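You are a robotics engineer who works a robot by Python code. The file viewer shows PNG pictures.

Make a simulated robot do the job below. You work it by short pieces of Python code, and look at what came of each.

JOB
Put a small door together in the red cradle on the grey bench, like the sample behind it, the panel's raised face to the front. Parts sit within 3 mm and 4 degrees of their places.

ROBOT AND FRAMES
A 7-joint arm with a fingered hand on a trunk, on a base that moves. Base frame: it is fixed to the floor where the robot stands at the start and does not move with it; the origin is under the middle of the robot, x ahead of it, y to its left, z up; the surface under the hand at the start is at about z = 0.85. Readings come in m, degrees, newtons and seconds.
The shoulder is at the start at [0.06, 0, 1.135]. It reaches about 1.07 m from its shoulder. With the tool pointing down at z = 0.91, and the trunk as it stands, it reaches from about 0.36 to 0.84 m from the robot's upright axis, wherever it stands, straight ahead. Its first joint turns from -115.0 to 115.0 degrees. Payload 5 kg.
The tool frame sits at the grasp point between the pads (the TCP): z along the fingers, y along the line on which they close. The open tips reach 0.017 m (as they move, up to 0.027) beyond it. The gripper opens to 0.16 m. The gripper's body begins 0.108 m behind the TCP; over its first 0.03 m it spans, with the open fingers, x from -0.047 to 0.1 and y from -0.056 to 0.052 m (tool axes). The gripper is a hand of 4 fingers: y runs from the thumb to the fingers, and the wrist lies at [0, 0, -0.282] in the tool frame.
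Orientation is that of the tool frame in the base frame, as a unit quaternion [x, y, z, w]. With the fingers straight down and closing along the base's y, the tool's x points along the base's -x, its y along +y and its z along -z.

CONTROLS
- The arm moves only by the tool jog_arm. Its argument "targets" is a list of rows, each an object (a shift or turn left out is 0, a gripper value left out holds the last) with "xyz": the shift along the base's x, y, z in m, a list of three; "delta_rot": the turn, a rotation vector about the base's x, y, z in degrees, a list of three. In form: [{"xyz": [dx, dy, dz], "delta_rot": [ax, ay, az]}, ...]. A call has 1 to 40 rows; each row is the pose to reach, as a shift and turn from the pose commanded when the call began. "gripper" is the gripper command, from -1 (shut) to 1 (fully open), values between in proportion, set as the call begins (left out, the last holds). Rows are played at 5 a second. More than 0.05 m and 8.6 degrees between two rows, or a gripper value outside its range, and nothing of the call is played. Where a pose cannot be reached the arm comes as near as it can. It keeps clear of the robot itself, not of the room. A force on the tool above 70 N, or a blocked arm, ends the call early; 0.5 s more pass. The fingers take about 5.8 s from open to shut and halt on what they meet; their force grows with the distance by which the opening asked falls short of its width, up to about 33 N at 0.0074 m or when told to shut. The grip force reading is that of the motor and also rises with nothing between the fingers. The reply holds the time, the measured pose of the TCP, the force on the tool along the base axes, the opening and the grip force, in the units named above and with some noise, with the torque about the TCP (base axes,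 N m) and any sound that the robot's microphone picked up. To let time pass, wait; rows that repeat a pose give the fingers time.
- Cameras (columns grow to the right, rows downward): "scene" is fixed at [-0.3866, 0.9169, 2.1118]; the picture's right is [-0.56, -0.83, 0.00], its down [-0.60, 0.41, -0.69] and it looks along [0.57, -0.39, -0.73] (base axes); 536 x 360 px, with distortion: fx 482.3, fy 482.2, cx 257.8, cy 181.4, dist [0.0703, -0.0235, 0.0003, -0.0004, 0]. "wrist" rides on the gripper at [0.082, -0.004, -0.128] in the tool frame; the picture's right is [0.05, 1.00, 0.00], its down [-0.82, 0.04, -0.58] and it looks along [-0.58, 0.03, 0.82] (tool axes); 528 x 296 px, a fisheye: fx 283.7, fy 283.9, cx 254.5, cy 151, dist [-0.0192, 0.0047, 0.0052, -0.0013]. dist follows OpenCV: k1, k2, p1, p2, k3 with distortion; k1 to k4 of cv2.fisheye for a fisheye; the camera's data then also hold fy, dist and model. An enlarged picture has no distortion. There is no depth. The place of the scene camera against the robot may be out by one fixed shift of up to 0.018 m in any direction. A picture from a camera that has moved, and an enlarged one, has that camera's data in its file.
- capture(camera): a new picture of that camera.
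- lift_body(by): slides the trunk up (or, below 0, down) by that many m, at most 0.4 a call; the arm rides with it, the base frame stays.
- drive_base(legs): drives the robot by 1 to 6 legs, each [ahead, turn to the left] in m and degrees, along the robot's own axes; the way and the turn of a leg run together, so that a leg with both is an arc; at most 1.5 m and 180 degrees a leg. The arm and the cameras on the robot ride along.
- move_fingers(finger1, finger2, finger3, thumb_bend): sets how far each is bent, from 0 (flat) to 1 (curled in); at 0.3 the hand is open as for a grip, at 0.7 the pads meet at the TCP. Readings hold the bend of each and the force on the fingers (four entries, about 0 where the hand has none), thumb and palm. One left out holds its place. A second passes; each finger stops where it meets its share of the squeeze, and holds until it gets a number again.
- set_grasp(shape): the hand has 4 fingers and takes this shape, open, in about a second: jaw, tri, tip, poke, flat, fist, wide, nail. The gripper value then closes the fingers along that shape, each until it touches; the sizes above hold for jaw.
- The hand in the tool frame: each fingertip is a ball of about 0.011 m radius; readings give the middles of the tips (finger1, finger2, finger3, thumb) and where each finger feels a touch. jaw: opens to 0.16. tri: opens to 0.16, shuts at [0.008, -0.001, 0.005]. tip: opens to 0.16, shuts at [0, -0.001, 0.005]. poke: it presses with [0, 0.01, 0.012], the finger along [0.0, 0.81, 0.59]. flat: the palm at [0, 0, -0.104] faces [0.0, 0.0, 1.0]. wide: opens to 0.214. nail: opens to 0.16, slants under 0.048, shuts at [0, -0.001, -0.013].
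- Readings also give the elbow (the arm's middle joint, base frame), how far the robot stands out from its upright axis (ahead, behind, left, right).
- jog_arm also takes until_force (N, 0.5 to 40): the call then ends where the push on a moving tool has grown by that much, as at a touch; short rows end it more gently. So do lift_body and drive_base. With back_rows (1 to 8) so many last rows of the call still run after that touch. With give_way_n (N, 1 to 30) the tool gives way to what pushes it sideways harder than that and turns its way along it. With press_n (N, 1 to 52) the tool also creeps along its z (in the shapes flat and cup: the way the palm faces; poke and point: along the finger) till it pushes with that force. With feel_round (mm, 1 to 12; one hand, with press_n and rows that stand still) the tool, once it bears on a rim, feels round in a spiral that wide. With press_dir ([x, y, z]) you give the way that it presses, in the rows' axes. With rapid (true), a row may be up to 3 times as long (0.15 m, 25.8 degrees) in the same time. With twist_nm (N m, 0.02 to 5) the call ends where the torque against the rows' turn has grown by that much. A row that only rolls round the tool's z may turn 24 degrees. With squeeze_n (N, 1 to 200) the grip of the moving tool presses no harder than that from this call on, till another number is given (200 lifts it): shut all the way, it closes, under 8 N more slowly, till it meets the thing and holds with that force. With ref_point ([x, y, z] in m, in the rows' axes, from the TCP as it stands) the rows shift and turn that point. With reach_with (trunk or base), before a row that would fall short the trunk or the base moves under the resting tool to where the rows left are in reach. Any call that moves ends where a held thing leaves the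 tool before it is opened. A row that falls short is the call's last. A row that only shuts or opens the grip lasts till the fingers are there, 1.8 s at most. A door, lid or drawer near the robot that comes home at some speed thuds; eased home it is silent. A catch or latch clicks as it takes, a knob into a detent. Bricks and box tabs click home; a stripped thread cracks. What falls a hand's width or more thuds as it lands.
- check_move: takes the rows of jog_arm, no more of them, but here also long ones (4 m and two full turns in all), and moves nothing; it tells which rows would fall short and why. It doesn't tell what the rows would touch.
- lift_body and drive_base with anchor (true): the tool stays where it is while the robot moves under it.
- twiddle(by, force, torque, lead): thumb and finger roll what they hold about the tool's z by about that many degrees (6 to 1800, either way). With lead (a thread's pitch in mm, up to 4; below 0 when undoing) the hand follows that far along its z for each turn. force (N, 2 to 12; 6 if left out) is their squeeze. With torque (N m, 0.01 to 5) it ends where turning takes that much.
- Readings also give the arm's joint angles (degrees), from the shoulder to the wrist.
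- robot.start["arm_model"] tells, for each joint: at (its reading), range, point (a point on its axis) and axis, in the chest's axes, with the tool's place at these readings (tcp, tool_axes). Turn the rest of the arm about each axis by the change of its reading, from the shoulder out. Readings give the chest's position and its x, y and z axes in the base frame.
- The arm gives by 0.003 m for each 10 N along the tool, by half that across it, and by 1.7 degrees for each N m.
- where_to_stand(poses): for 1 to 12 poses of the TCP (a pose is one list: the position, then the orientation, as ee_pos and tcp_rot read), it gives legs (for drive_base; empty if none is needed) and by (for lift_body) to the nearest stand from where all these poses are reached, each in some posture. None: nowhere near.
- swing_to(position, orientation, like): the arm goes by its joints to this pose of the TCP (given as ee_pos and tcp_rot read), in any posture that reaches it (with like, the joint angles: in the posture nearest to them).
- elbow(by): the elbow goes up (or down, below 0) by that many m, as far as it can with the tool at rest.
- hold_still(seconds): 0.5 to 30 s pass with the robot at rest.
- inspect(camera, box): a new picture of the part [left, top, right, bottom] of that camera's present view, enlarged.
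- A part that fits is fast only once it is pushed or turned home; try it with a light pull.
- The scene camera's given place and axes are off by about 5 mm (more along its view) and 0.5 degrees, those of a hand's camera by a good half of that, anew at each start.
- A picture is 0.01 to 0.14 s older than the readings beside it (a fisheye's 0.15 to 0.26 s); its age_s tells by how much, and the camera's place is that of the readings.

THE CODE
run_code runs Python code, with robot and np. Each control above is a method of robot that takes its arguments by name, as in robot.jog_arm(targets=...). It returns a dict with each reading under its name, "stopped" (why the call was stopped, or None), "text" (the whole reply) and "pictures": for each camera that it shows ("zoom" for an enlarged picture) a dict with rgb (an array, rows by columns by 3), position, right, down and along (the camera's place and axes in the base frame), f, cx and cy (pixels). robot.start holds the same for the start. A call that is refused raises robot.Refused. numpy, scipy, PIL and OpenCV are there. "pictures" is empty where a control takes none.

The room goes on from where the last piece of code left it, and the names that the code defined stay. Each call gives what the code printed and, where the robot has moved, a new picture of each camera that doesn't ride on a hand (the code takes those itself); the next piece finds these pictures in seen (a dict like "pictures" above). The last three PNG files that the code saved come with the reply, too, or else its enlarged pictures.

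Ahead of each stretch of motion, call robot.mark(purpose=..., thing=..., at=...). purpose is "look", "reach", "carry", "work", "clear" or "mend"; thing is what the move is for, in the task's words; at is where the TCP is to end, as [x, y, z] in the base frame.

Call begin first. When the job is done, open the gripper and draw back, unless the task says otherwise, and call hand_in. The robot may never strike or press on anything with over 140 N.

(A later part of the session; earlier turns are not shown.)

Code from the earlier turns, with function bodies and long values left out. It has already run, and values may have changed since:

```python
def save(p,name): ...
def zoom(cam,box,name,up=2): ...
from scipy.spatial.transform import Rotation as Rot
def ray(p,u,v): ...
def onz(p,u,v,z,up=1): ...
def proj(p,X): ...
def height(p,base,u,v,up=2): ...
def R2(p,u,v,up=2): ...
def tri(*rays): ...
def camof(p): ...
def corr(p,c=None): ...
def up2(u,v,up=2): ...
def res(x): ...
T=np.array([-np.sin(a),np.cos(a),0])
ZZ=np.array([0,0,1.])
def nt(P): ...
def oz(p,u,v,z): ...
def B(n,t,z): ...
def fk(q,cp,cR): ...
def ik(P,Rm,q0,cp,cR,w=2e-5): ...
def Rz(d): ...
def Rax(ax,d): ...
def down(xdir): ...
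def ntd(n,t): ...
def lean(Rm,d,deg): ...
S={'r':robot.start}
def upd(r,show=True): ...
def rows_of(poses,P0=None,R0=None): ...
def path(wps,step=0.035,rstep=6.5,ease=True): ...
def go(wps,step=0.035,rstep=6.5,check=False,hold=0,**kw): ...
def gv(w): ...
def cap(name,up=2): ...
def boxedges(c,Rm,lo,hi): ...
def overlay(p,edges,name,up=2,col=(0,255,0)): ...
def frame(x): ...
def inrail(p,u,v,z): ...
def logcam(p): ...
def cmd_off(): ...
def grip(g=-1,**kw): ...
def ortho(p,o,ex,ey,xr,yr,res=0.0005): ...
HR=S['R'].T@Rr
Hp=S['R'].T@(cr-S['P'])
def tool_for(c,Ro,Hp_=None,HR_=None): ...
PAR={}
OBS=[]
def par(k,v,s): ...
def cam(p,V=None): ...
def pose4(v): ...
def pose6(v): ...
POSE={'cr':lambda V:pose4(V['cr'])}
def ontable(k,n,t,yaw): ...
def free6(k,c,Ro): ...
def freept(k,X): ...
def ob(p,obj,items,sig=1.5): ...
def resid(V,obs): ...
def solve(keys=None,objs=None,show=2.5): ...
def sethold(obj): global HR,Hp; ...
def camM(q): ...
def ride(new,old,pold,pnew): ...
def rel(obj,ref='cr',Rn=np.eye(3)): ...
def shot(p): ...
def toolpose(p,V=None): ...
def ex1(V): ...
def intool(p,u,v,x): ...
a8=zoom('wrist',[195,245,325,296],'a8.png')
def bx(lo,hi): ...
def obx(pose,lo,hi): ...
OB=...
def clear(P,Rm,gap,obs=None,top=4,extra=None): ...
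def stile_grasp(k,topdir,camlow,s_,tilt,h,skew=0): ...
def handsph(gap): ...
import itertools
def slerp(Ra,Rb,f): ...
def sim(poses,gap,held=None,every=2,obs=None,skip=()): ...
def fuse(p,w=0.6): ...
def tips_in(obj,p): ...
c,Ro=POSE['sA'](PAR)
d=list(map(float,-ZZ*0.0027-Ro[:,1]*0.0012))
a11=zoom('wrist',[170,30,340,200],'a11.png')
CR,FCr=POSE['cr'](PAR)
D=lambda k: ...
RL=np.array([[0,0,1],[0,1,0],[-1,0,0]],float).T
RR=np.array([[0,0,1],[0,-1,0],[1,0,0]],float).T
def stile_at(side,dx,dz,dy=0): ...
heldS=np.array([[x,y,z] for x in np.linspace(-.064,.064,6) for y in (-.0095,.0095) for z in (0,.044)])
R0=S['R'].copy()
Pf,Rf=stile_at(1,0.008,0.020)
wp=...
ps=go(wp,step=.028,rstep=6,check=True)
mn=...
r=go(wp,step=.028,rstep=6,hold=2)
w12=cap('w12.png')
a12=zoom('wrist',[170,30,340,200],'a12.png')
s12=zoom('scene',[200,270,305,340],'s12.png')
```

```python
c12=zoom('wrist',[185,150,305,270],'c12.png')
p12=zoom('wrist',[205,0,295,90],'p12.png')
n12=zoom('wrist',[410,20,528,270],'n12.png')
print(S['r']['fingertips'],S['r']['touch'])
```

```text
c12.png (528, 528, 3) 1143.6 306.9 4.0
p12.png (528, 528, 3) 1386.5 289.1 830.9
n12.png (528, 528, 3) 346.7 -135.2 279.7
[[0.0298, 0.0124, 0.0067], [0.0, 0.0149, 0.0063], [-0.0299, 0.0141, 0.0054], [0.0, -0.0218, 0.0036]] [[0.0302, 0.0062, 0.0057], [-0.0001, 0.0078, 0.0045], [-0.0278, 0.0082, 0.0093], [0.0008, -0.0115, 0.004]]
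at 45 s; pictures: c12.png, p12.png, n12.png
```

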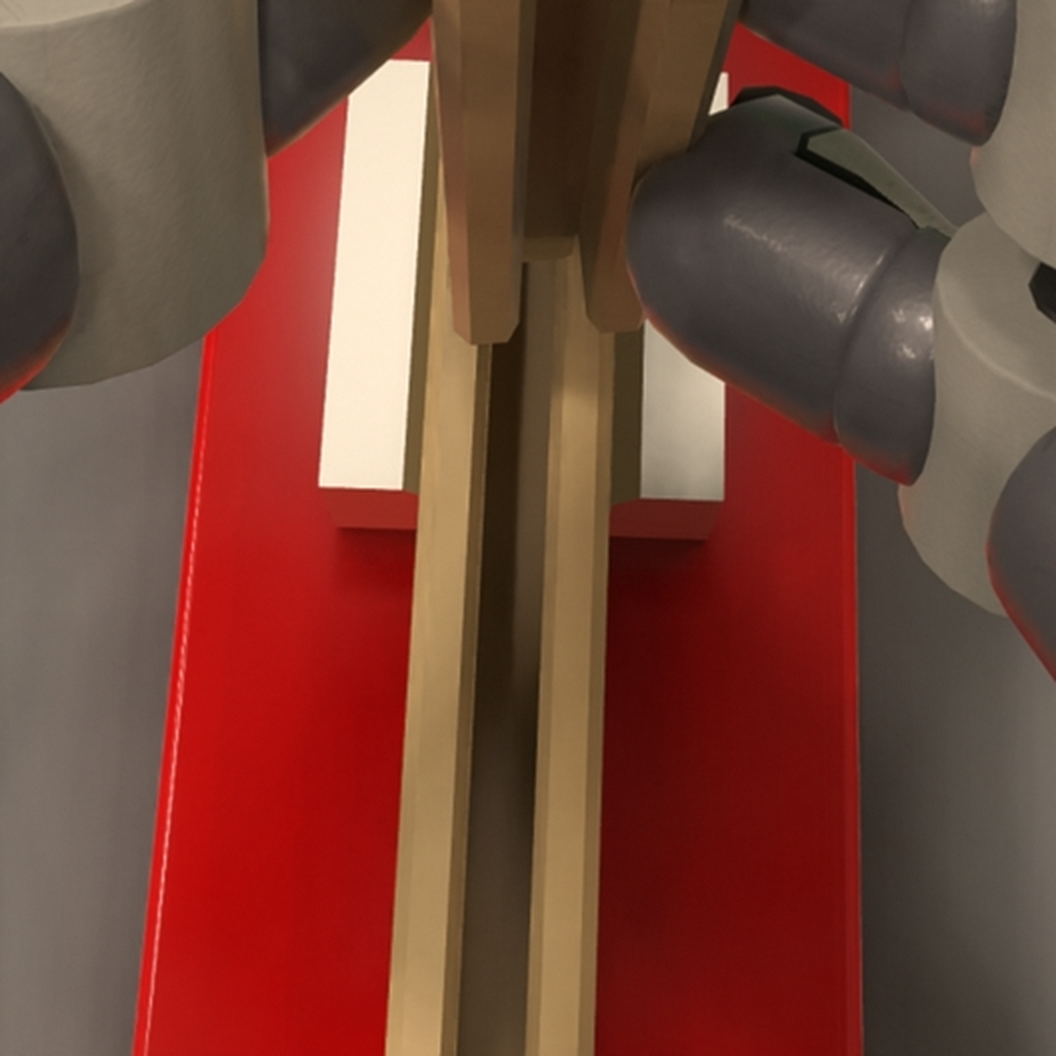

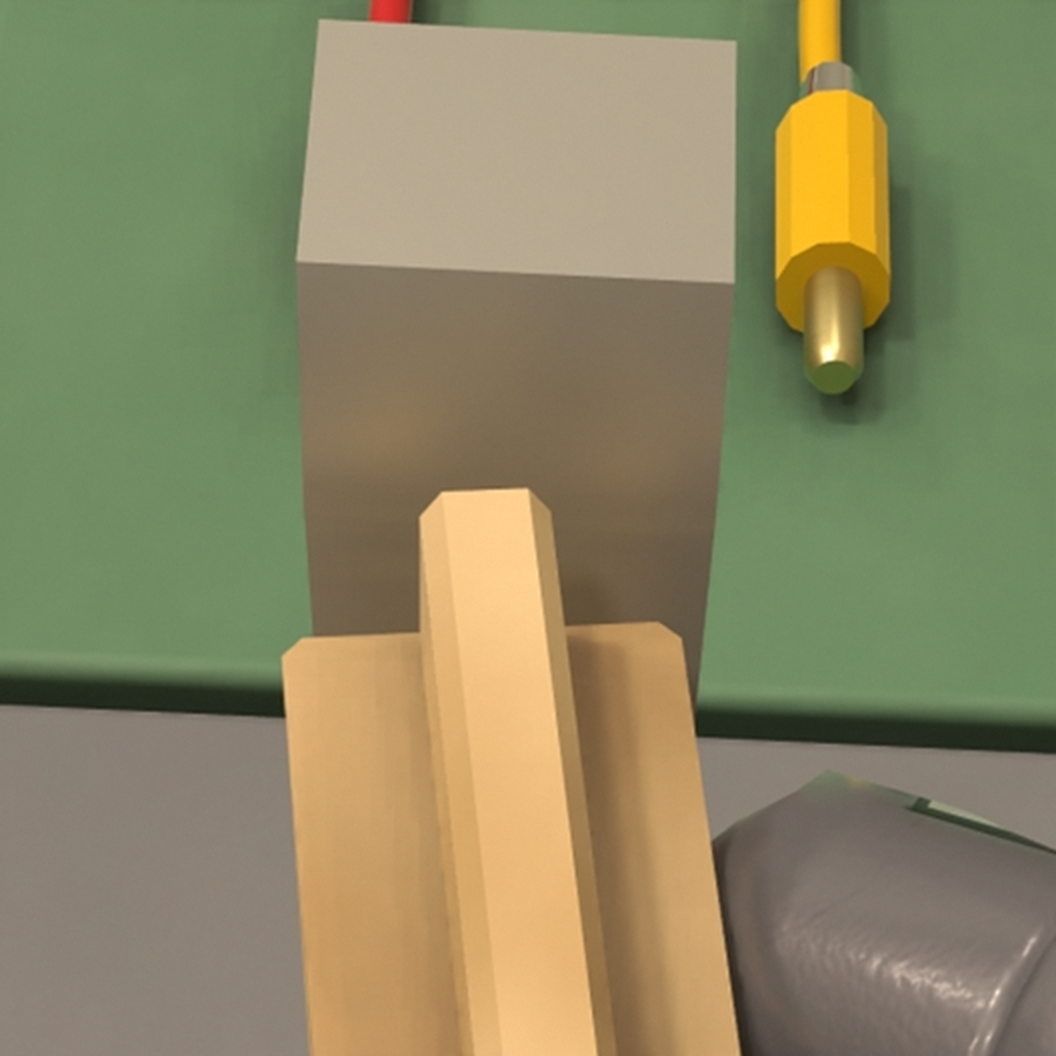

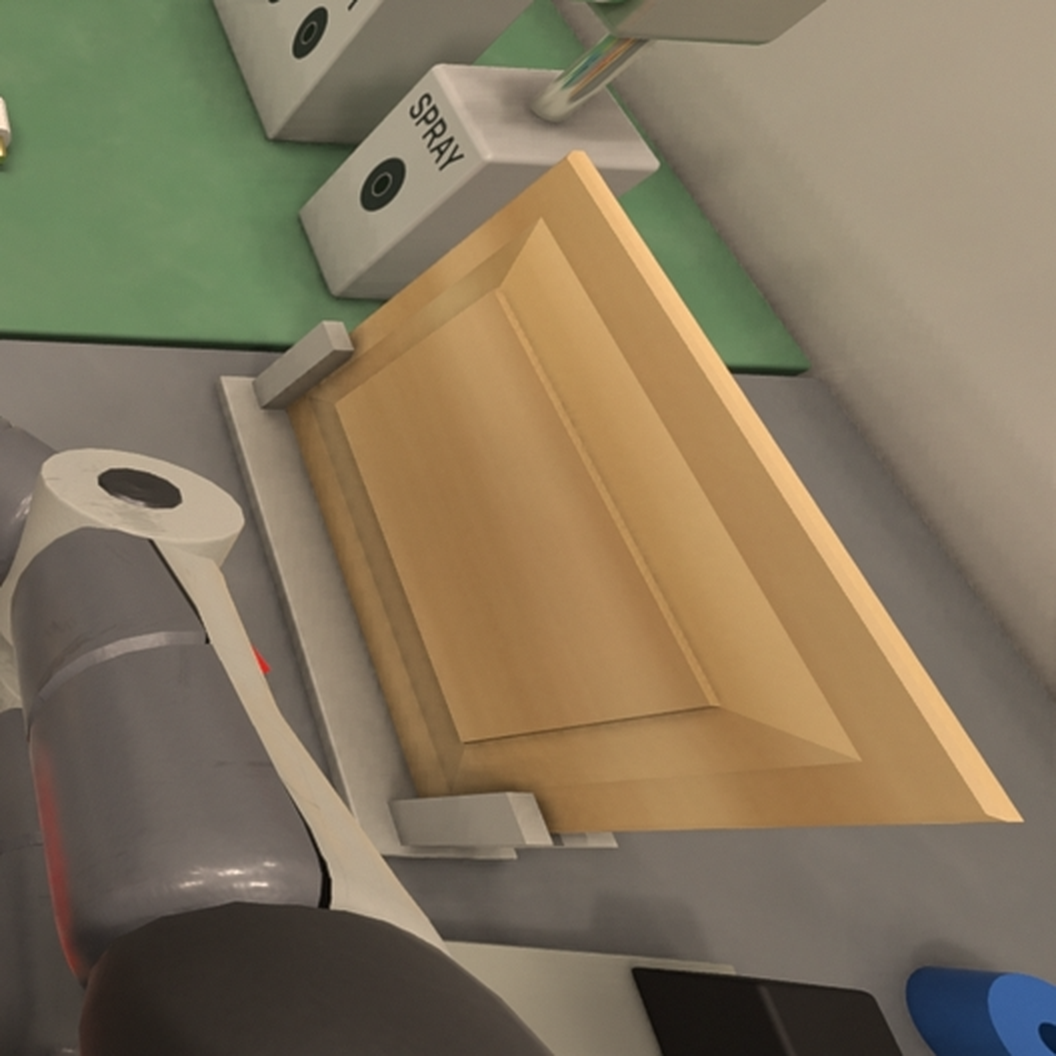

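```python
par('base',np.zeros(6),[.0004,.0004,.00005,.01,.0002,.003])
def _base(V): c,Ro=POSE['cr'](V); return c+Ro@V['base'][:3],Ro@Rot.from_rotvec(V['base'][3:]).as_matrix()
POSE['base']=_base
ob(c12,'cr',[(318,487,'g0,go,hg'),(404,490,'g0,gi+cg,hg'),(640,498,'g0,-gi-cg,hg'),(724,500,'g0,-go,hg'),(429,61,'g1,gi+cg,hg'),(727,72,'g1,-go,hg'),(334,527,'g0,go,0'),(707,540,'g0,-go,0')])
ob(p12,'cr',[(319,19,'Lp+dp,wp,hp'),(736,42,'Lp+dp,-wp,hp'),(297,261,'Lp+cp,wp,hp'),(734,284,'Lp+cp,-wp,hp'),(313,630,'Lp,wp,.1',2),(697,700,'Lp,-wp,.1',2)],2)
ob(c12,'base',[(386,1055,'0,W,H-ch',0),(441,1055,'0,gw+ch,H',0),(457,1055,'0,gw,H-ch',0),(526,1055,'0,-gw,H-ch',0),(594,1055,'0,-W,H-ch',0),(418,510,'0,W,H-ch',0),(477,360,'0,gw+ch,H',0),(610,520,'0,-W,H-ch',0)])
ob(a8,'base',[(418,0,'0,gw,H-ch',0),(408,0,'0,gw+ch,H',0),(517,0,'0,-gw-ch,H',0),(573,0,'0,-W,H-ch',0),(377,471,'-L,gw+ch,H'),(465,459,'-L,-gw-ch,H'),(436,375,'-L,-gw,H-gd')],2)
def stile_obs(p,obj,near,far,ten,bot,sig=2):
    keys=['Ls,W,H-ch','Ls,W-ch,H','Ls,gw+ch,H','Ls,-gw-ch,H','Ls,-W+ch,H','Ls,-W,H-ch','-Ls,W-ch,H','-Ls,gw+ch,H','-Ls,-gw-ch,H','-Ls,-W+ch,H','Ls+tl,tw-tc,H-gd','Ls+tl,-tw+tc,H-gd','Ls+tl,tw-tc,0','Ls+tl,-tw+tc,0']
    ob(p,obj,[(*uv,k) for uv,k in zip(near+far+ten+bot,keys) if uv],sig)
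free6('hA2',S['P']+S['R']@Hp,S['R']@HR)
stile_obs(a12,'hA2',[(392,654),(413,670),(462,666),(583,657),(632,654),(649,635)],[(426,994),(452,992),(516,986),None],[(486,480),(541,476)],[(448,88),(495,86)])
ob(c12,'hA2',[(470,344,'-Ls,W-ch,H'),(507,342,'-Ls,gw+ch,H'),(601,333,'-Ls,-gw-ch,H')],2)
ob(s12,'hA2',[(455,470,'-Ls,W,0'),(454,232,'Ls,W,0'),(387,208,'Ls,-W,0'),(525,338,'-Ls,W,H-ch')],3)
solve(['hA2','base',shot(a12)],['hA2','base','cr']);print(PAR[shot(a12)]*1000);rel('base');rel('hA2','cr',RL);tips_in('hA2',a12)
```

```text
big base 0,gw,H-ch [418.   0.] [6.3]
cost 64.4 n 142
[ 0.2084 -2.7719  0.9523  0.1737 -1.4724 -1.4685]
base in cr [-1.76  0.14  0.02] [-0.41  0.    0.05]
hA2 in cr [134.58   1.88 116.1 ] [ 0.73 -2.4   7.35]
[[ 42.9 -16.2  12. ]
 [ 18.5 -16.7  29.2]
 [ -5.8 -13.8  46.5]
 [ 19.7  20.   26.6]]
[[663. 370.]
 [658. 663.]
 [624. 901.]
 [280. 660.]]
at 45 s; pictures: none, as the robot has not moved
```

```python
OBS[:]=[o for o in OBS if not (o[0] is a8 and o[1]=='base' and o[4]=='0,gw,H-ch')]
fuse(a12,1);sethold('hA2')
r=go([stile_at(1,0.002,0.012,0.0001)],step=.004,rstep=2.5,hold=2)
a13=zoom('wrist',[170,30,340,200],'a13.png')
c13=zoom('wrist',[185,150,305,270],'c13.png')
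p13=zoom('wrist',[205,0,295,90],'p13.png')
s13=robot.inspect(camera='scene',box=[200,270,305,340])['pictures']['zoom']
```

```text
t 46.6 stop None nt [0.3961 0.4426 0.9963] F [-0.  -0.3 -0.9] M [-0.02  0.04 -0.02] gap 0.0164 gf 33.4 ff [10.1, 10.6, 8.3, 0.1, 28.0, 0.1] q [-12.0, 16.1, -0.7, 139.3, 102.3, 48.8, -76.6]
  err mm [ 0.8 -3.7  2.1] deg [-0.03 -0.17  0.49]
a13.png (528, 528, 3) 795.0 262.1 379.9
c13.png (528, 528, 3) 1143.6 306.9 4.0
p13.png (528, 528, 3) 1386.5 289.1 830.9
at 47 s; pictures: scene, a13.png, c13.png, p13.png
```

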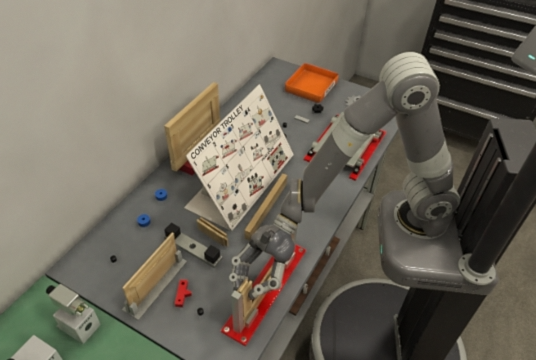

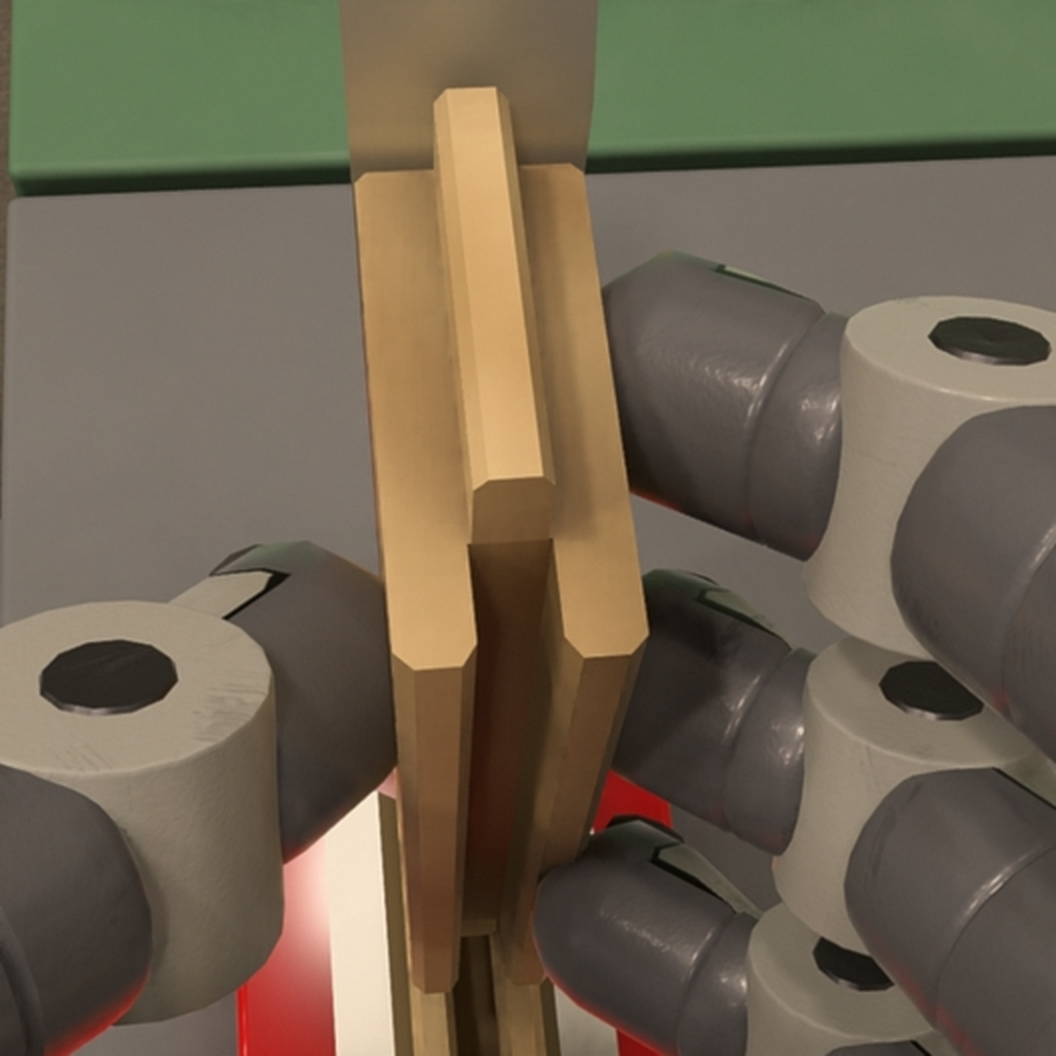

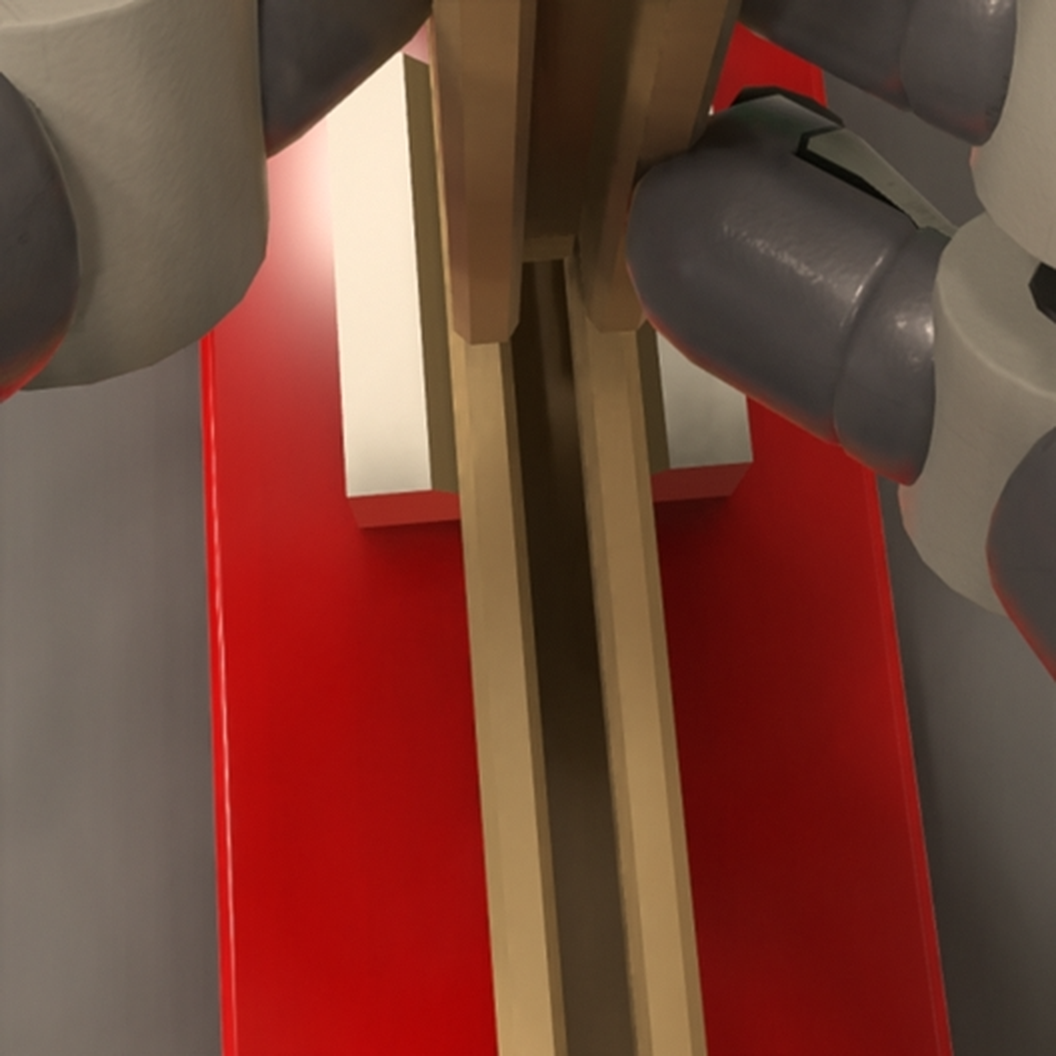

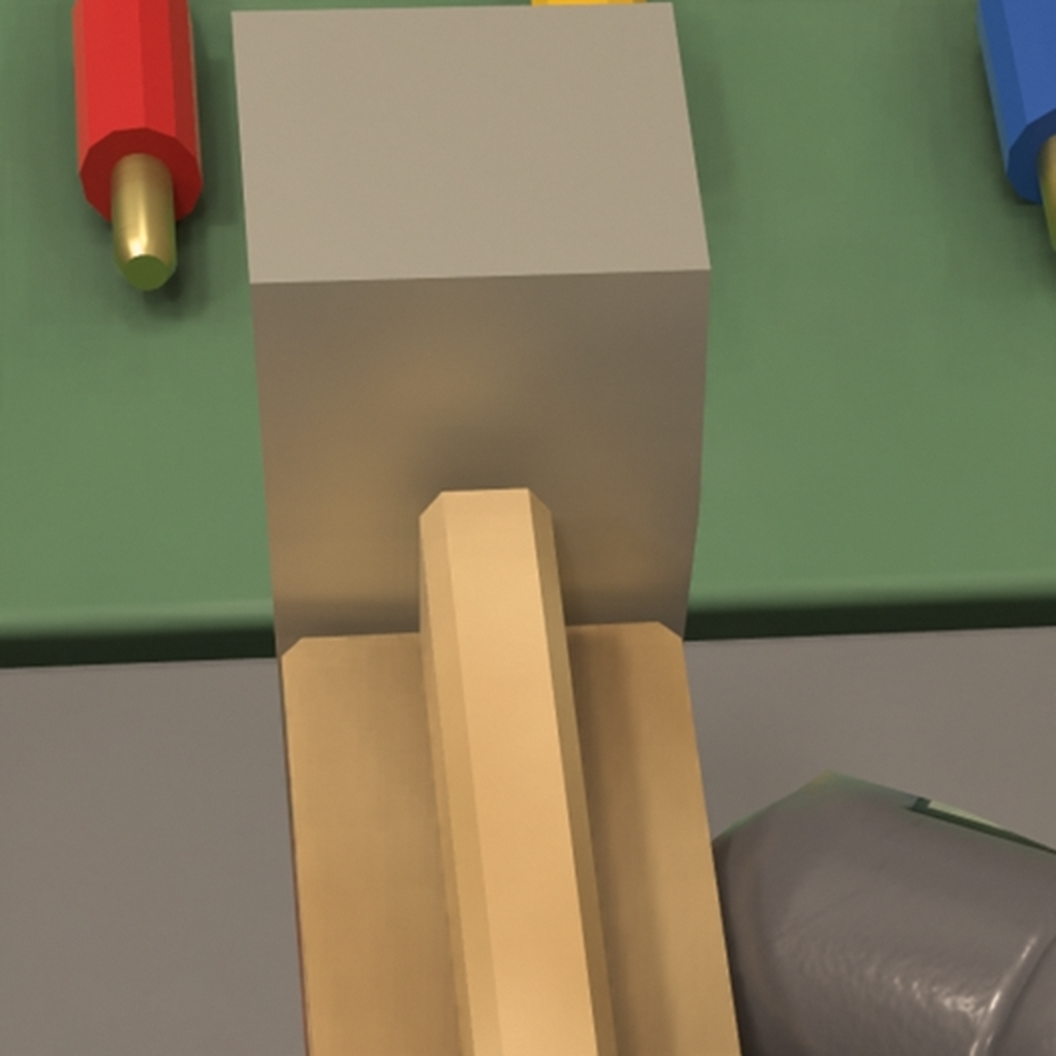

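```python
ride('hA3','hA2',a12,a13)
ob(c13,'cr',[(346,497,'g0,go,hg'),(432,489,'g0,gi+cg,hg'),(669,469,'g0,-gi-cg,hg'),(753,462,'g0,-go,hg'),(403,54,'g1,gi+cg,hg'),(359,528,'g0,go,0')])
ob(p13,'cr',[(231,12,'Lp+dp,wp,hp'),(671,3,'Lp+dp,-wp,hp'),(249,283,'Lp+cp,wp,hp'),(709,269,'Lp+cp,-wp,hp'),(274,620,'Lp,wp,.1',2),(686,620,'Lp,-wp,.1',2)],2)
ob(c13,'base',[(498,1055,'0,W,H-ch',0),(567,1055,'0,gw,H-ch',0),(637,1055,'0,-gw,H-ch',0),(708,1055,'0,-W,H-ch',0)])
solve([shot(a13)],['base','cr']);print(PAR[shot(a13)]*1000);rel('hA3','cr',RL)
fuse(a13,1);sethold('hA3')
robot.mark(purpose='work',thing='first upright of the door',at=list(map(float,stile_at(1,0.0005,0)[0])))
z0=S['r']['ee_pos'][2]
r=go([stile_at(1,0.0008,0.009,0.0001),stile_at(1,0.0005,-0.005,0.0001)],step=.002,until_force=10)
print(S['P'][2]-z0, r['text'][:400])
a14=zoom('wrist',[170,30,340,200],'a14.png')
c14=zoom('wrist',[185,150,305,270],'c14.png')
s14=zoom('scene',[200,270,305,340],'s14.png')
```

```text
cost 46.8 n 137
[-0.7803 -1.0129  1.0445  1.93   -2.3419 -0.3867]
hA3 in cr [137.08   0.22 112.15] [-0.1  -0.14  0.38]
t 49.7 stop stopped in row 12: the force on the tool changed by as much as was asked; the commanded pose now lies on the row's line, as far along as the tool got nt [0.395  0.4436 0.9845] F [ 0.3 -2.2  1.8] M [-0.01  0.02 -0.02] gap 0.0163 gf 32.5 ff [10.0, 11.3, 8.8, 0.1, 28.6, 0.0] q [-12.6, 18.0, -0.7, 139.6, 105.6, 49.5, -80.0]
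  err mm [-0.3 -4.1  7.3] deg [-0.09 -0.25 -0.02]
-0.011799999999999922 time_s: 49.7
ee_pos: [0.1685, 0.5696, 0.9845]
tcp_rot: [0.52, 0.714, 0.282, -0.374]
ft_force: [1.2, -1.9, 1.8]
moment: [-0.02, 0.01, -0.02]
finger_gap: 0.0163
gripper_force: 32.5
shape: jaw
bend: [0.69, 0.68, 0.69, 0.65]
finger forces: [10.0, 11.3, 8.8, 0.1, 28.6, 0.0]
fingertips: [[0.0298, 0.0124, 0.0067], [0.0, 0.0149, 0.0063], [-0.0299, 0.0141, 0.0054], [0.0, -0.0218, 0.0036]]
touch: [[0.0301, 
a14.png (528, 528, 3) 795.0 262.1 379.9
c14.png (528, 528, 3) 1143.6 306.9 4.0
s14.png (357, 536, 3) 2468.4 294.8 -450.3
at 50 s; pictures: scene, a14.png, c14.png, s14.png
```

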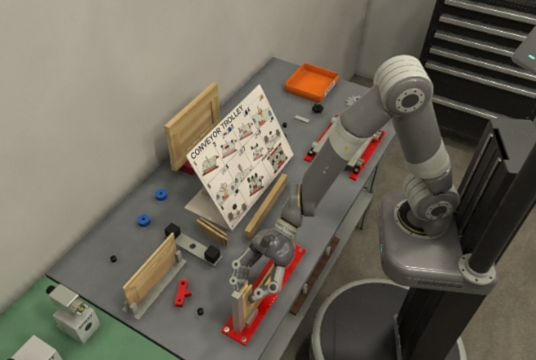

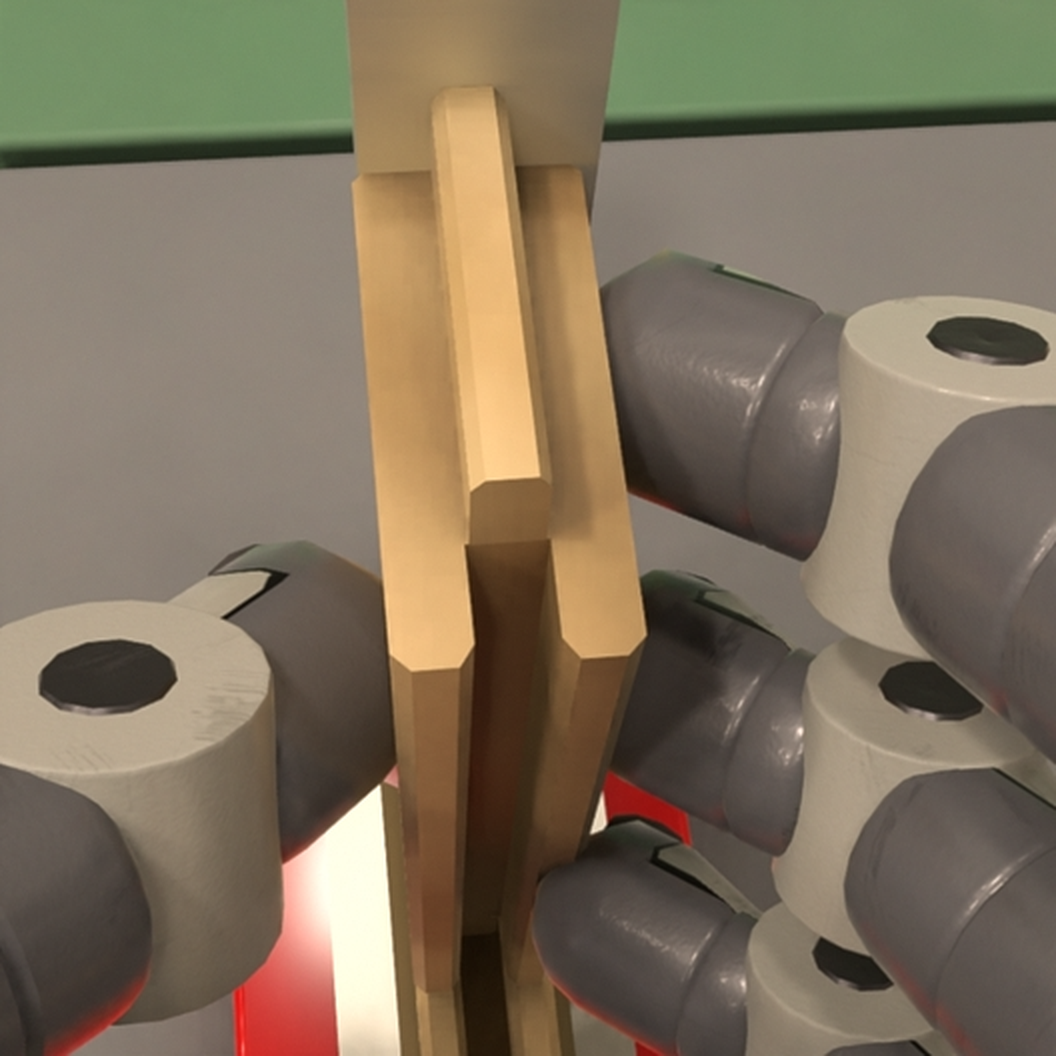

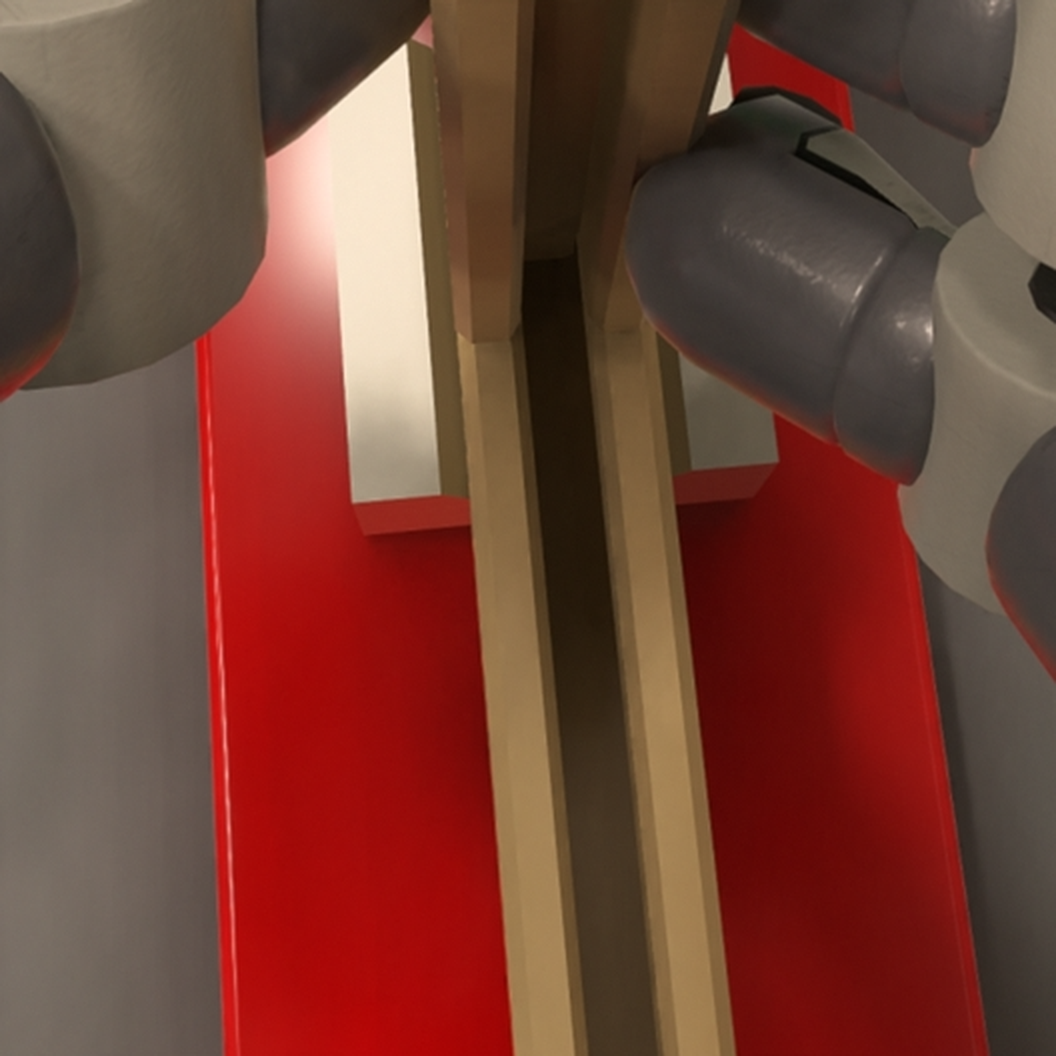

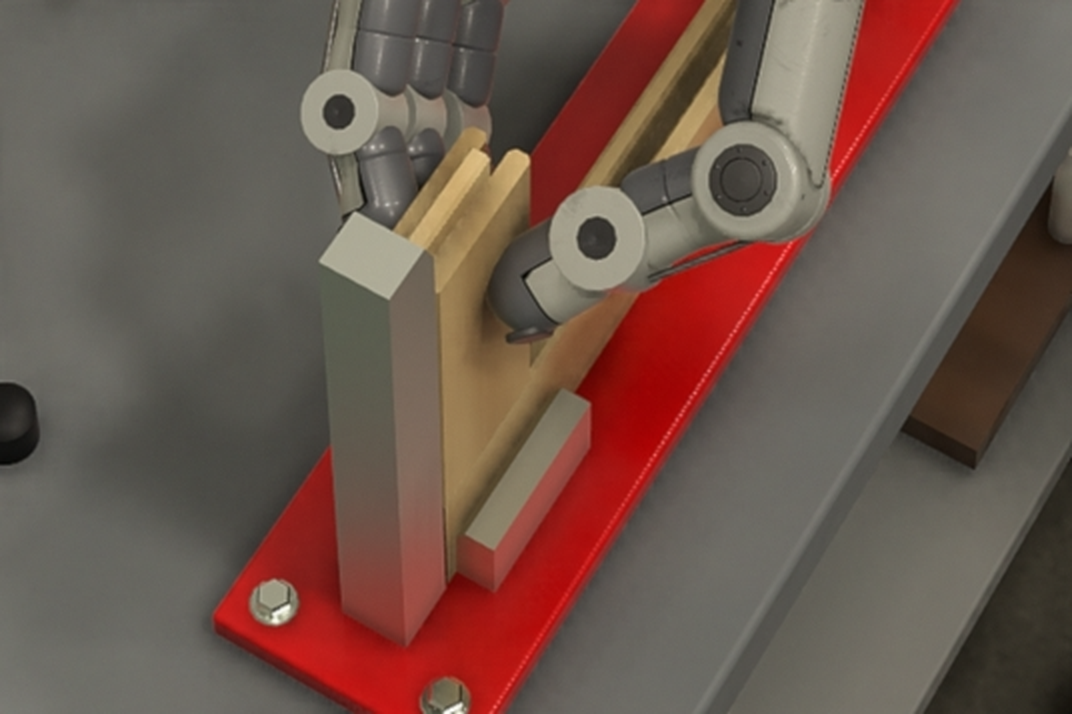

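```python
ride('hA4','hA2',a12,a14)
ob(c14,'cr',[(351,503,'g0,go,hg'),(440,495,'g0,gi+cg,hg'),(691,471,'g0,-gi-cg,hg'),(779,462,'g0,-go,hg'),(409,41,'g1,gi+cg,hg'),(364,535,'g0,go,0')])
ob(a14,'cr',[(348,0,'Lp,wp,.1',2),(353,170,'Lp,wp,.1',2),(619,0,'Lp,-wp,.1',2),(595,200,'Lp,-wp,.1',2)],2)
ob(c14,'base',[(514,1055,'0,W,H-ch',0),(586,1055,'0,gw,H-ch',0),(736,1055,'0,-W,H-ch',0)])
solve([shot(a14)],['base','cr']);rel('hA4','cr',RL)
robot.mark(purpose='clear',thing='first upright of the door',at=list(map(float,S['P']-S['R'][:,2]*.06)))
r=grip(gv(0.030));print(r['bend'])
a15=zoom('wrist',[170,30,340,200],'a15.png')
OB['stL']=obx(POSE['cr'](PAR),[.096,-.0095,.044],[.1405,.0095,.164]);OB['table']=bx([.31,-.72,.8],[.98,.7,.8522])
IDLE={'f1'};out=[];OB2={k:v for k,v in OB.items() if k!='sB'}
for s_,tilt,h,sk in itertools.product((.008,.012,.016,.02,.024),(29,31,33),(.029,.031,.033),(-8,-10,-12)):
    cl_=clear(*stile_grasp('sB',-1,1,s_,tilt,h,sk),0.029,OB2,top=3);out.append((cl_[0][0],s_,tilt,h,sk,cl_))
out.sort(reverse=True)
for o in out[:4]+[o for o in out if o[3]==.031 and o[2]==31][:6]: print(o)
```

```text
big cr g1,gi+cg,hg [409.  41.] [-2. -4.]
  big cr Lp,wp,.1 [353. 170.] [5.1]
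cost 58.6 n 150
hA4 in cr [139.16   0.9  100.97] [-0.07 -0.28  0.  ]
t 51.0 stop None nt [0.3949 0.4446 0.9844] F [0.2 0.5 0.6] M [-0.01  0.03  0.02] gap 0.0298 gf 0.0 ff [0.0, 0.0, 0.0, 0.0, 0.0, 0.0] q [-12.7, 18.1, -0.6, 139.5, 105.8, 49.5, -80.1]
[[0.0309, 0.0263, 0.0064], [-0.0003, 0.0248, 0.0062], [-0.0297, 0.0261, 0.0052], [0.0, -0.0279, 0.0039]]
[0.63, 0.63, 0.62, 0.63]
a15.png (528, 528, 3) 795.0 262.1 379.9
(4.2, 0.024, 29, 0.033, -10, [(4.2, 'card', 'th0'), (4.4, 'cube', 'f20'), (18.5, 'table', 'th0')])
(3.9, 0.024, 31, 0.033, -10, [(3.9, 'cube', 'f20'), (4.3, 'card', 'th0'), (18.5, 'table', 'th0')])
(3.7, 0.024, 29, 0.031, -10, [(3.7, 'card', 'th0'), (3.7, 'cube', 'f20'), (16.5, 'table', 'th0')])
(3.6, 0.024, 33, 0.033, -12, [(3.6, 'card', 'th0'), (4.5, 'cube', 'f20'), (17.8, 'table', 'th0')])
(3.2, 0.024, 31, 0.031, -10, [(3.2, 'cube', 'f20'), (3.9, 'card', 'th0'), (16.5, 'table', 'th0')])
(2.8, 0.024, 31, 0.031, -12, [(2.8, 'card', 'th0'), (4.1, 'cube', 'f20'), (15.8, 'table', 'th0')])
(2.5, 0.024, 31, 0.031, -8, [(2.5, 'cube', 'f20'), (4.7, 'card', 'th0'), (17.3, 'table', 'th0')])
(2.5, 0.02, 31, 0.031, -8, [(2.5, 'card', 'th0'), (4.1, 'cube', 'f21'), (17.3, 'table', 'th0')])
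(1.4, 0.02, 31, 0.031, -10, [(1.4, 'card', 'th0'), (5.2, 'cube', 'f20'), (16.5, 'table', 'th0')])
(0.3, 0.02, 31, 0.031, -12, [(0.3, 'card', 'th0'), (5.8, 'cube', 'f20'), (15.8, 'table', 'th0')])
at 51 s; pictures: scene, a15.png
```

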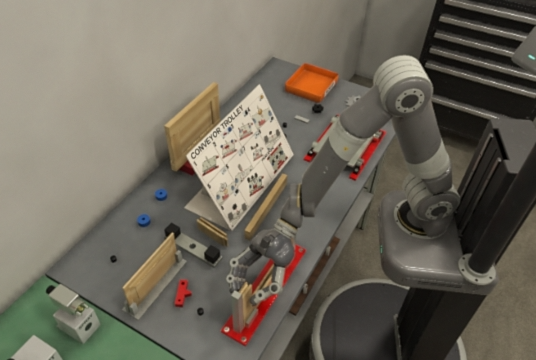

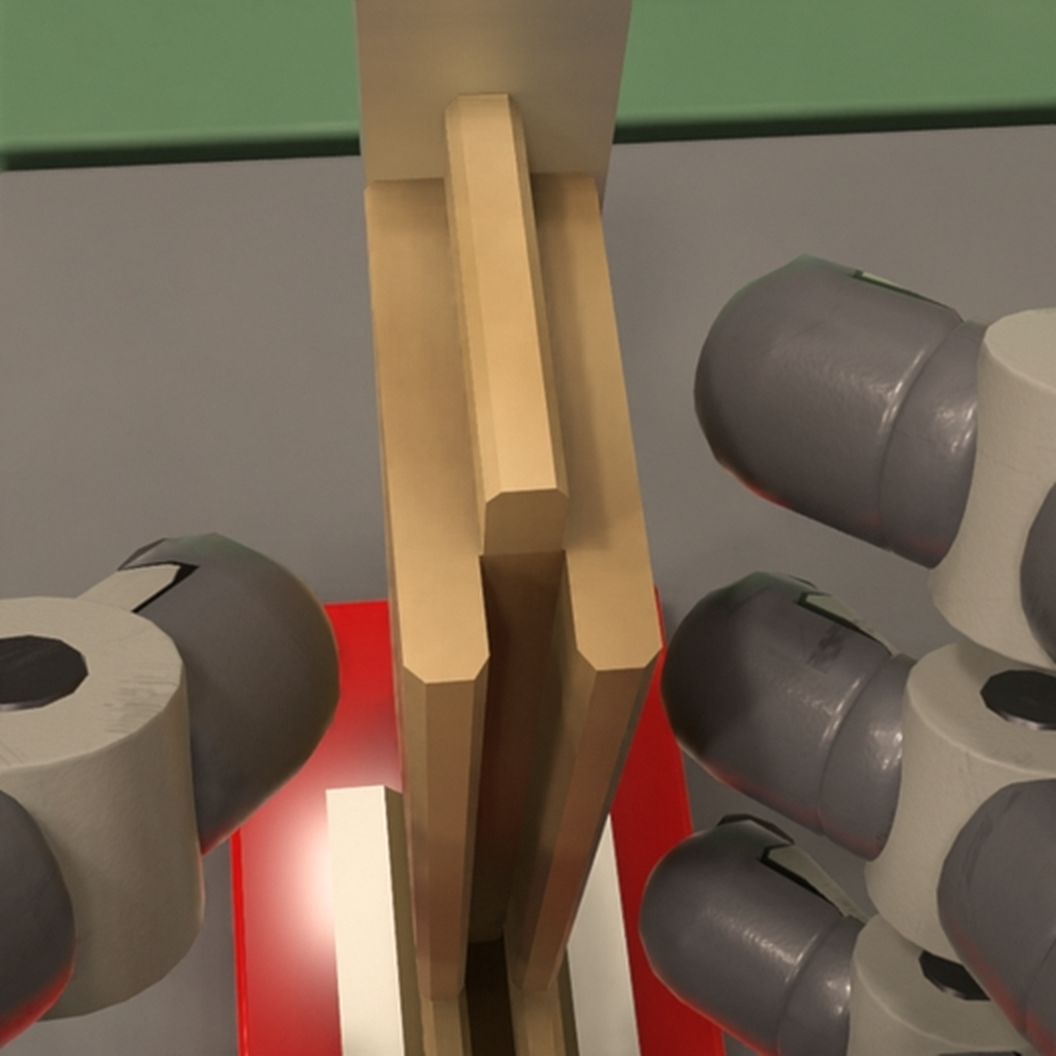

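```python
IDLE=set()
GB,RB=stile_grasp('sB',-1,1,.022,31,.032,-9)
cB_,RoB=POSE['sB'](PAR); upB=ZZ*np.cos(.45)-RoB[:,0]*np.sin(.45)
R0=S['R'].copy();P0_=S['P'].copy();Xc=FCr[:,0]
Rmid=down(ntd(-0.6,0.8))
wp=[(P0_-Xc*.04+ZZ*.035,R0),(B(.45,.345,1.06),slerp(R0,Rmid,.6)),(B(.52,.30,1.035),Rmid),(GB+upB*0.06,RB)]
ps=go(wp,step=.025,rstep=6.5,check=True);sim(ps,.03)
wp2=[(P0_-Xc*.04+ZZ*.035,R0),(B(.48,.325,1.045),slerp(R0,RB,.5)),(GB+upB*0.06,RB)]
ps=go(wp2,step=.025,rstep=6.5,check=True);sim(ps,.03)
```

```text
24 every row is in reach
fingertips at the last pose, as now bent (base frame): [[0.387, 0.512, 0.924], [0.412, 0.518, 0.939], [0.436, 0.527, 0.955], [0.431, 0.469, 0.934]]
0 [0.394 0.436 0.992] [-12.  16.  -1. 140. 103.  50. -78.] 0.0 [(3.4, 'stL', 'th0'), (20.1, 'postL', 'f10'), (45.9, 'postR', 'wrist')]
2 [0.396 0.401 1.022] [ -9.   9.  -3. 142.  91.  49. -69.] 0.0 [(19.4, 'stL', 'f10'), (51.5, 'postL', 'f10'), (56.6, 'postR', 'body')]
4 [0.409 0.382 1.04 ] [-10.   6.  -5. 135.  63.  45. -47.] 0.0 [(40.4, 'stL', 'f10'), (68.0, 'postL', 'f10'), (75.1, 'postR', 'body')]
6 [0.425 0.365 1.053] [-11.   5.  -6. 126.  37.  49. -31.] 0.0 [(59.2, 'stL', 'f10'), (85.1, 'postL', 'f10'), (96.3, 'postR', 'body')]
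8 [0.446 0.348 1.06 ] [-14.   8.  -8. 118.  17.  56. -24.] 0.0 [(76.7, 'stL', 'f10'), (103.3, 'postL', 'f10'), (108.5, 'postR', 'th1')]
10 [0.474 0.328 1.055] [-15.  12.  -9. 111.   2.  63. -23.] 0.0 [(94.0, 'postR', 'th1'), (100.0, 'stL', 'f10'), (129.1, 'postL', 'f10')]
12 [0.509 0.306 1.041] [-17.  18. -10. 104. -10.  68. -25.] 0.0 [(88.2, 'postR', 'th1'), (126.9, 'cube', 'f30'), (128.7, 'sB', 'f30')]
14 [0.532 0.294 1.026] [-19.  20. -11. 104. -16.  63. -28.] 0.0 [(89.0, 'postR', 'th1'), (112.2, 'cube', 'f20'), (114.2, 'card', 'f30')]
16 [0.552 0.284 1.009] [-19.  19. -10. 108. -19.  52. -30.] 0.0 [(92.5, 'cube', 'f10'), (93.7, 'card', 'f30'), (95.2, 'postR', 'th1')]
18 [0.569 0.276 0.99 ] [-19.  19. -11. 114. -23.  39. -30.] 0.0 [(68.9, 'cube', 'f10'), (73.8, 'sB', 'th0'), (77.9, 'card', 'f30')]
20 [0.582 0.27  0.967] [-22.  19. -14. 120. -28.  24. -27.] 0.0 [(45.1, 'cube', 'f10'), (49.2, 'sB', 'f10'), (58.9, 'card', 'th0')]
22 [0.587 0.268 0.946] [-30.  22. -24. 124. -34.   9. -21.] 0.0 [(25.5, 'sB', 'f10'), (27.0, 'cube', 'f10'), (40.8, 'card', 'th0')]
23 [0.588 0.267 0.943] [-33.  23. -27. 125. -35.   6. -20.] 0.0 [(21.2, 'sB', 'f10'), (24.2, 'cube', 'f10'), (38.1, 'card', 'th0')]
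23 every row is in reach
fingertips at the last pose, as now bent (base frame): [[0.387, 0.512, 0.924], [0.412, 0.518, 0.939], [0.436, 0.527, 0.955], [0.431, 0.469, 0.934]]
0 [0.394 0.436 0.992] [-12.  16.  -1. 140. 103.  50. -78.] 0.0 [(3.3, 'stL', 'th0'), (19.7, 'postL', 'f10'), (46.0, 'postR', 'wrist')]
2 [0.396 0.402 1.021] [ -9.  10.  -3. 142.  93.  50. -71.] 0.0 [(18.1, 'stL', 'f10'), (50.7, 'postL', 'f10'), (54.0, 'postR', 'body')]
4 [0.409 0.383 1.03 ] [ -8.   7.  -4. 139.  77.  45. -64.] 0.0 [(35.6, 'stL', 'f10'), (58.8, 'postR', 'body'), (66.6, 'postL', 'f10')]
6 [0.425 0.365 1.037] [ -9.   5.  -6. 134.  61.  42. -58.] 0.0 [(53.0, 'stL', 'f10'), (61.7, 'postR', 'body'), (83.4, 'postL', 'f10')]
8 [0.445 0.349 1.042] [ -9.   5.  -6. 130.  46.  41. -54.] 0.0 [(70.1, 'postR', 'body'), (70.2, 'stL', 'f10'), (100.5, 'postL', 'f10')]
10 [0.466 0.334 1.044] [-10.   5.  -7. 127.  33.  40. -51.] 0.0 [(68.5, 'postR', 'th1'), (87.1, 'stL', 'f10'), (117.7, 'postL', 'f10')]
12 [0.487 0.321 1.044] [-12.   6.  -8. 124.  21.  38. -49.] 0.0 [(60.7, 'postR', 'th1'), (103.6, 'stL', 'f10'), (129.6, 'rail', 'th0')]
14 [0.508 0.309 1.035] [-14.   7.  -8. 123.  11.  35. -48.] 0.0 [(62.9, 'postR', 'th1'), (120.7, 'stL', 'f10'), (130.1, 'cube', 'f30')]
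16 [0.53  0.297 1.016] [-16.  10. -10. 123.   2.  29. -46.] 0.0 [(75.9, 'postR', 'th2'), (106.1, 'sB', 'th0'), (108.5, 'top', 'th0')]
18 [0.553 0.285 0.99 ] [-21.  13. -14. 124.  -8.  21. -42.] 0.0 [(69.6, 'postR', 'body'), (73.1, 'sB', 'th0'), (77.1, 'cube', 'f10')]
20 [0.576 0.273 0.959] [-31.  19. -24. 125. -16.  11. -37.] 0.0 [(37.8, 'cube', 'f10'), (42.1, 'sB', 'th0'), (55.9, 'top', 'th0')]
22 [0.588 0.267 0.943] [-36.  23. -31. 125. -18.   6. -36.] 0.0 [(21.2, 'sB', 'f10'), (24.2, 'cube', 'f10'), (38.1, 'card', 'th0')]
at 51 s; pictures: scene
```

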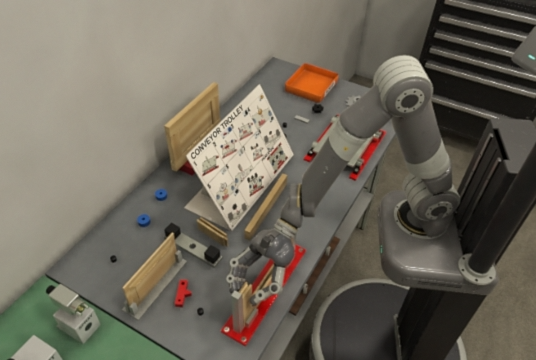

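```python
HR=RB.T@(RoB@Rz(180)); Hp=RB.T@(cB_-GB)
PfR,RfR=stile_at(-1,0.008,0.020);print(nt(PfR))
RmidR=lean(down(ntd(-0.75,-0.66)),T,15)
carry=[(GB+upB*0.06,RB),(B(.53,.29,1.05),RmidR),(B(.42,.285,1.085),slerp(RmidR,RfR,.85)),(PfR+ZZ*.03+T*.008,RfR),(PfR,RfR)]
full=wp2+[(GB,RB)]+carry
ps=path(full,.04,9);print(len(ps),robot.check_move(targets=rows_of(ps))['text']);sim(ps,.03,skip=('sB',))
```

```text
[0.3939 0.2439 1.0049]
35 would fall short: row 34, 35 (row 34: joint 4 at its end (1 is at the shoulder); short by 0.013 m and 184.0 degrees; another posture of the arm reaches the last pose; with reach_with the robot looks for a place from which the rows are in reach)
fingertips at the last pose, as now bent (base frame): [[0.236, 0.363, 1.028], [0.23, 0.377, 1.002], [0.223, 0.391, 0.977], [0.28, 0.394, 0.999]]
0 [0.394 0.43  0.998] [-11.  15.  -1. 141. 102.  50. -77.] 0.0 [(3.7, 'stL', 'th0'), (24.6, 'postL', 'f10'), (48.7, 'postR', 'wrist')]
2 [0.405 0.388 1.028] [ -9.   7.  -4. 140.  81.  46. -66.] 0.0 [(31.5, 'stL', 'f10'), (59.4, 'postR', 'body'), (62.9, 'postL', 'f10')]
4 [0.429 0.362 1.038] [ -9.   5.  -6. 134.  59.  42. -57.] 0.0 [(56.9, 'stL', 'f10'), (62.4, 'postR', 'body'), (87.2, 'postL', 'f10')]
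6 [0.457 0.339 1.044] [-10.   5.  -7. 128.  38.  41. -52.] 0.0 [(74.2, 'postR', 'th2'), (80.7, 'stL', 'f10'), (111.1, 'postL', 'f10')]
8 [0.488 0.321 1.044] [-12.   6.  -8. 124.  21.  38. -49.] 0.0 [(60.6, 'postR', 'th1'), (104.3, 'stL', 'f10'), (129.9, 'rail', 'th0')]
10 [0.52  0.302 1.026] [-15.   8.  -9. 122.   7.  32. -48.] 0.0 [(68.4, 'postR', 'th1'), (120.6, 'cube', 'th0'), (120.9, 'top', 'th0')]
12 [0.553 0.285 0.991] [-21.  13. -14. 123.  -6.  22. -44.] 0.0 [(70.6, 'postR', 'body'), (77.9, 'cube', 'f10'), (80.3, 'top', 'th0')]
14 [0.585 0.269 0.946] [-36.  23. -30. 125. -15.   7. -38.] 0.0 [(26.5, 'cube', 'f10'), (42.2, 'card', 'th0'), (51.4, 'top', 'th0')]
16 [0.609 0.264 0.899] [-30.  30. -27. 123. -13.  -0. -37.] 0.0 [(-2.3, 'cube', 'f10'), (8.6, 'card', 'th0'), (15.8, 'lever', 'f10')]
18 [0.58 0.27 0.96] [-31.  20. -24. 123. -17.  16. -49.] 0.0 [(39.2, 'cube', 'f10'), (49.7, 'postR', 'cam'), (52.5, 'card', 'th0')]
20 [0.564 0.277 0.997] [-24.  18. -16. 114. -17.  40. -75.] 0.0 [(66.0, 'postR', 'cam'), (81.4, 'cube', 'f10'), (83.1, 'card', 'th0')]
22 [0.55  0.282 1.026] [-22.  20. -13. 103. -23.  62. -96.] 0.0 [(107.3, 'card', 'th0'), (108.4, 'cube', 'f30'), (108.6, 'postR', 'cam')]
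24 [0.533 0.289 1.047] [ -22.   25.  -11.   93.  -31.   82. -114.] 0.0 [(115.7, 'postR', 'f10'), (124.2, 'cube', 'f30'), (130.7, 'card', 'th0')]
26 [0.505 0.295 1.064] [ -25.   30.  -10.   85.  -42.  102. -131.] 0.0 [(99.2, 'postR', 'f10'), (108.0, 'stL', 'f31'), (129.6, 'postL', 'f31')]
28 [0.463 0.297 1.078] [ -29.   34.  -10.   81.  -54.  120. -148.] 0.0 [(85.1, 'stL', 'f31'), (87.7, 'postR', 'f10'), (110.1, 'postL', 'f31')]
30 [0.426 0.288 1.085] [ -34.   37.  -10.   82.  -67.  135. -166.] 0.0 [(84.2, 'postR', 'f10'), (89.1, 'stL', 'f32'), (104.3, 'postL', 'body')]
32 [0.395 0.254 1.04 ] [ -35.   39.   -8.   92.  -66.  129. -165.] 0.0 [(34.8, 'postR', 'f10'), (56.5, 'stL', 'body'), (75.8, 'postL', 'body')]
34 [0.394 0.244 1.005] [ -34.   42.   -7.   94.  -63.  123. -160.] 0.0 [(19.6, 'postR', 'f10'), (36.9, 'stL', 'body'), (45.9, 'postL', 'wrist')]
at 51 s; pictures: scene
```

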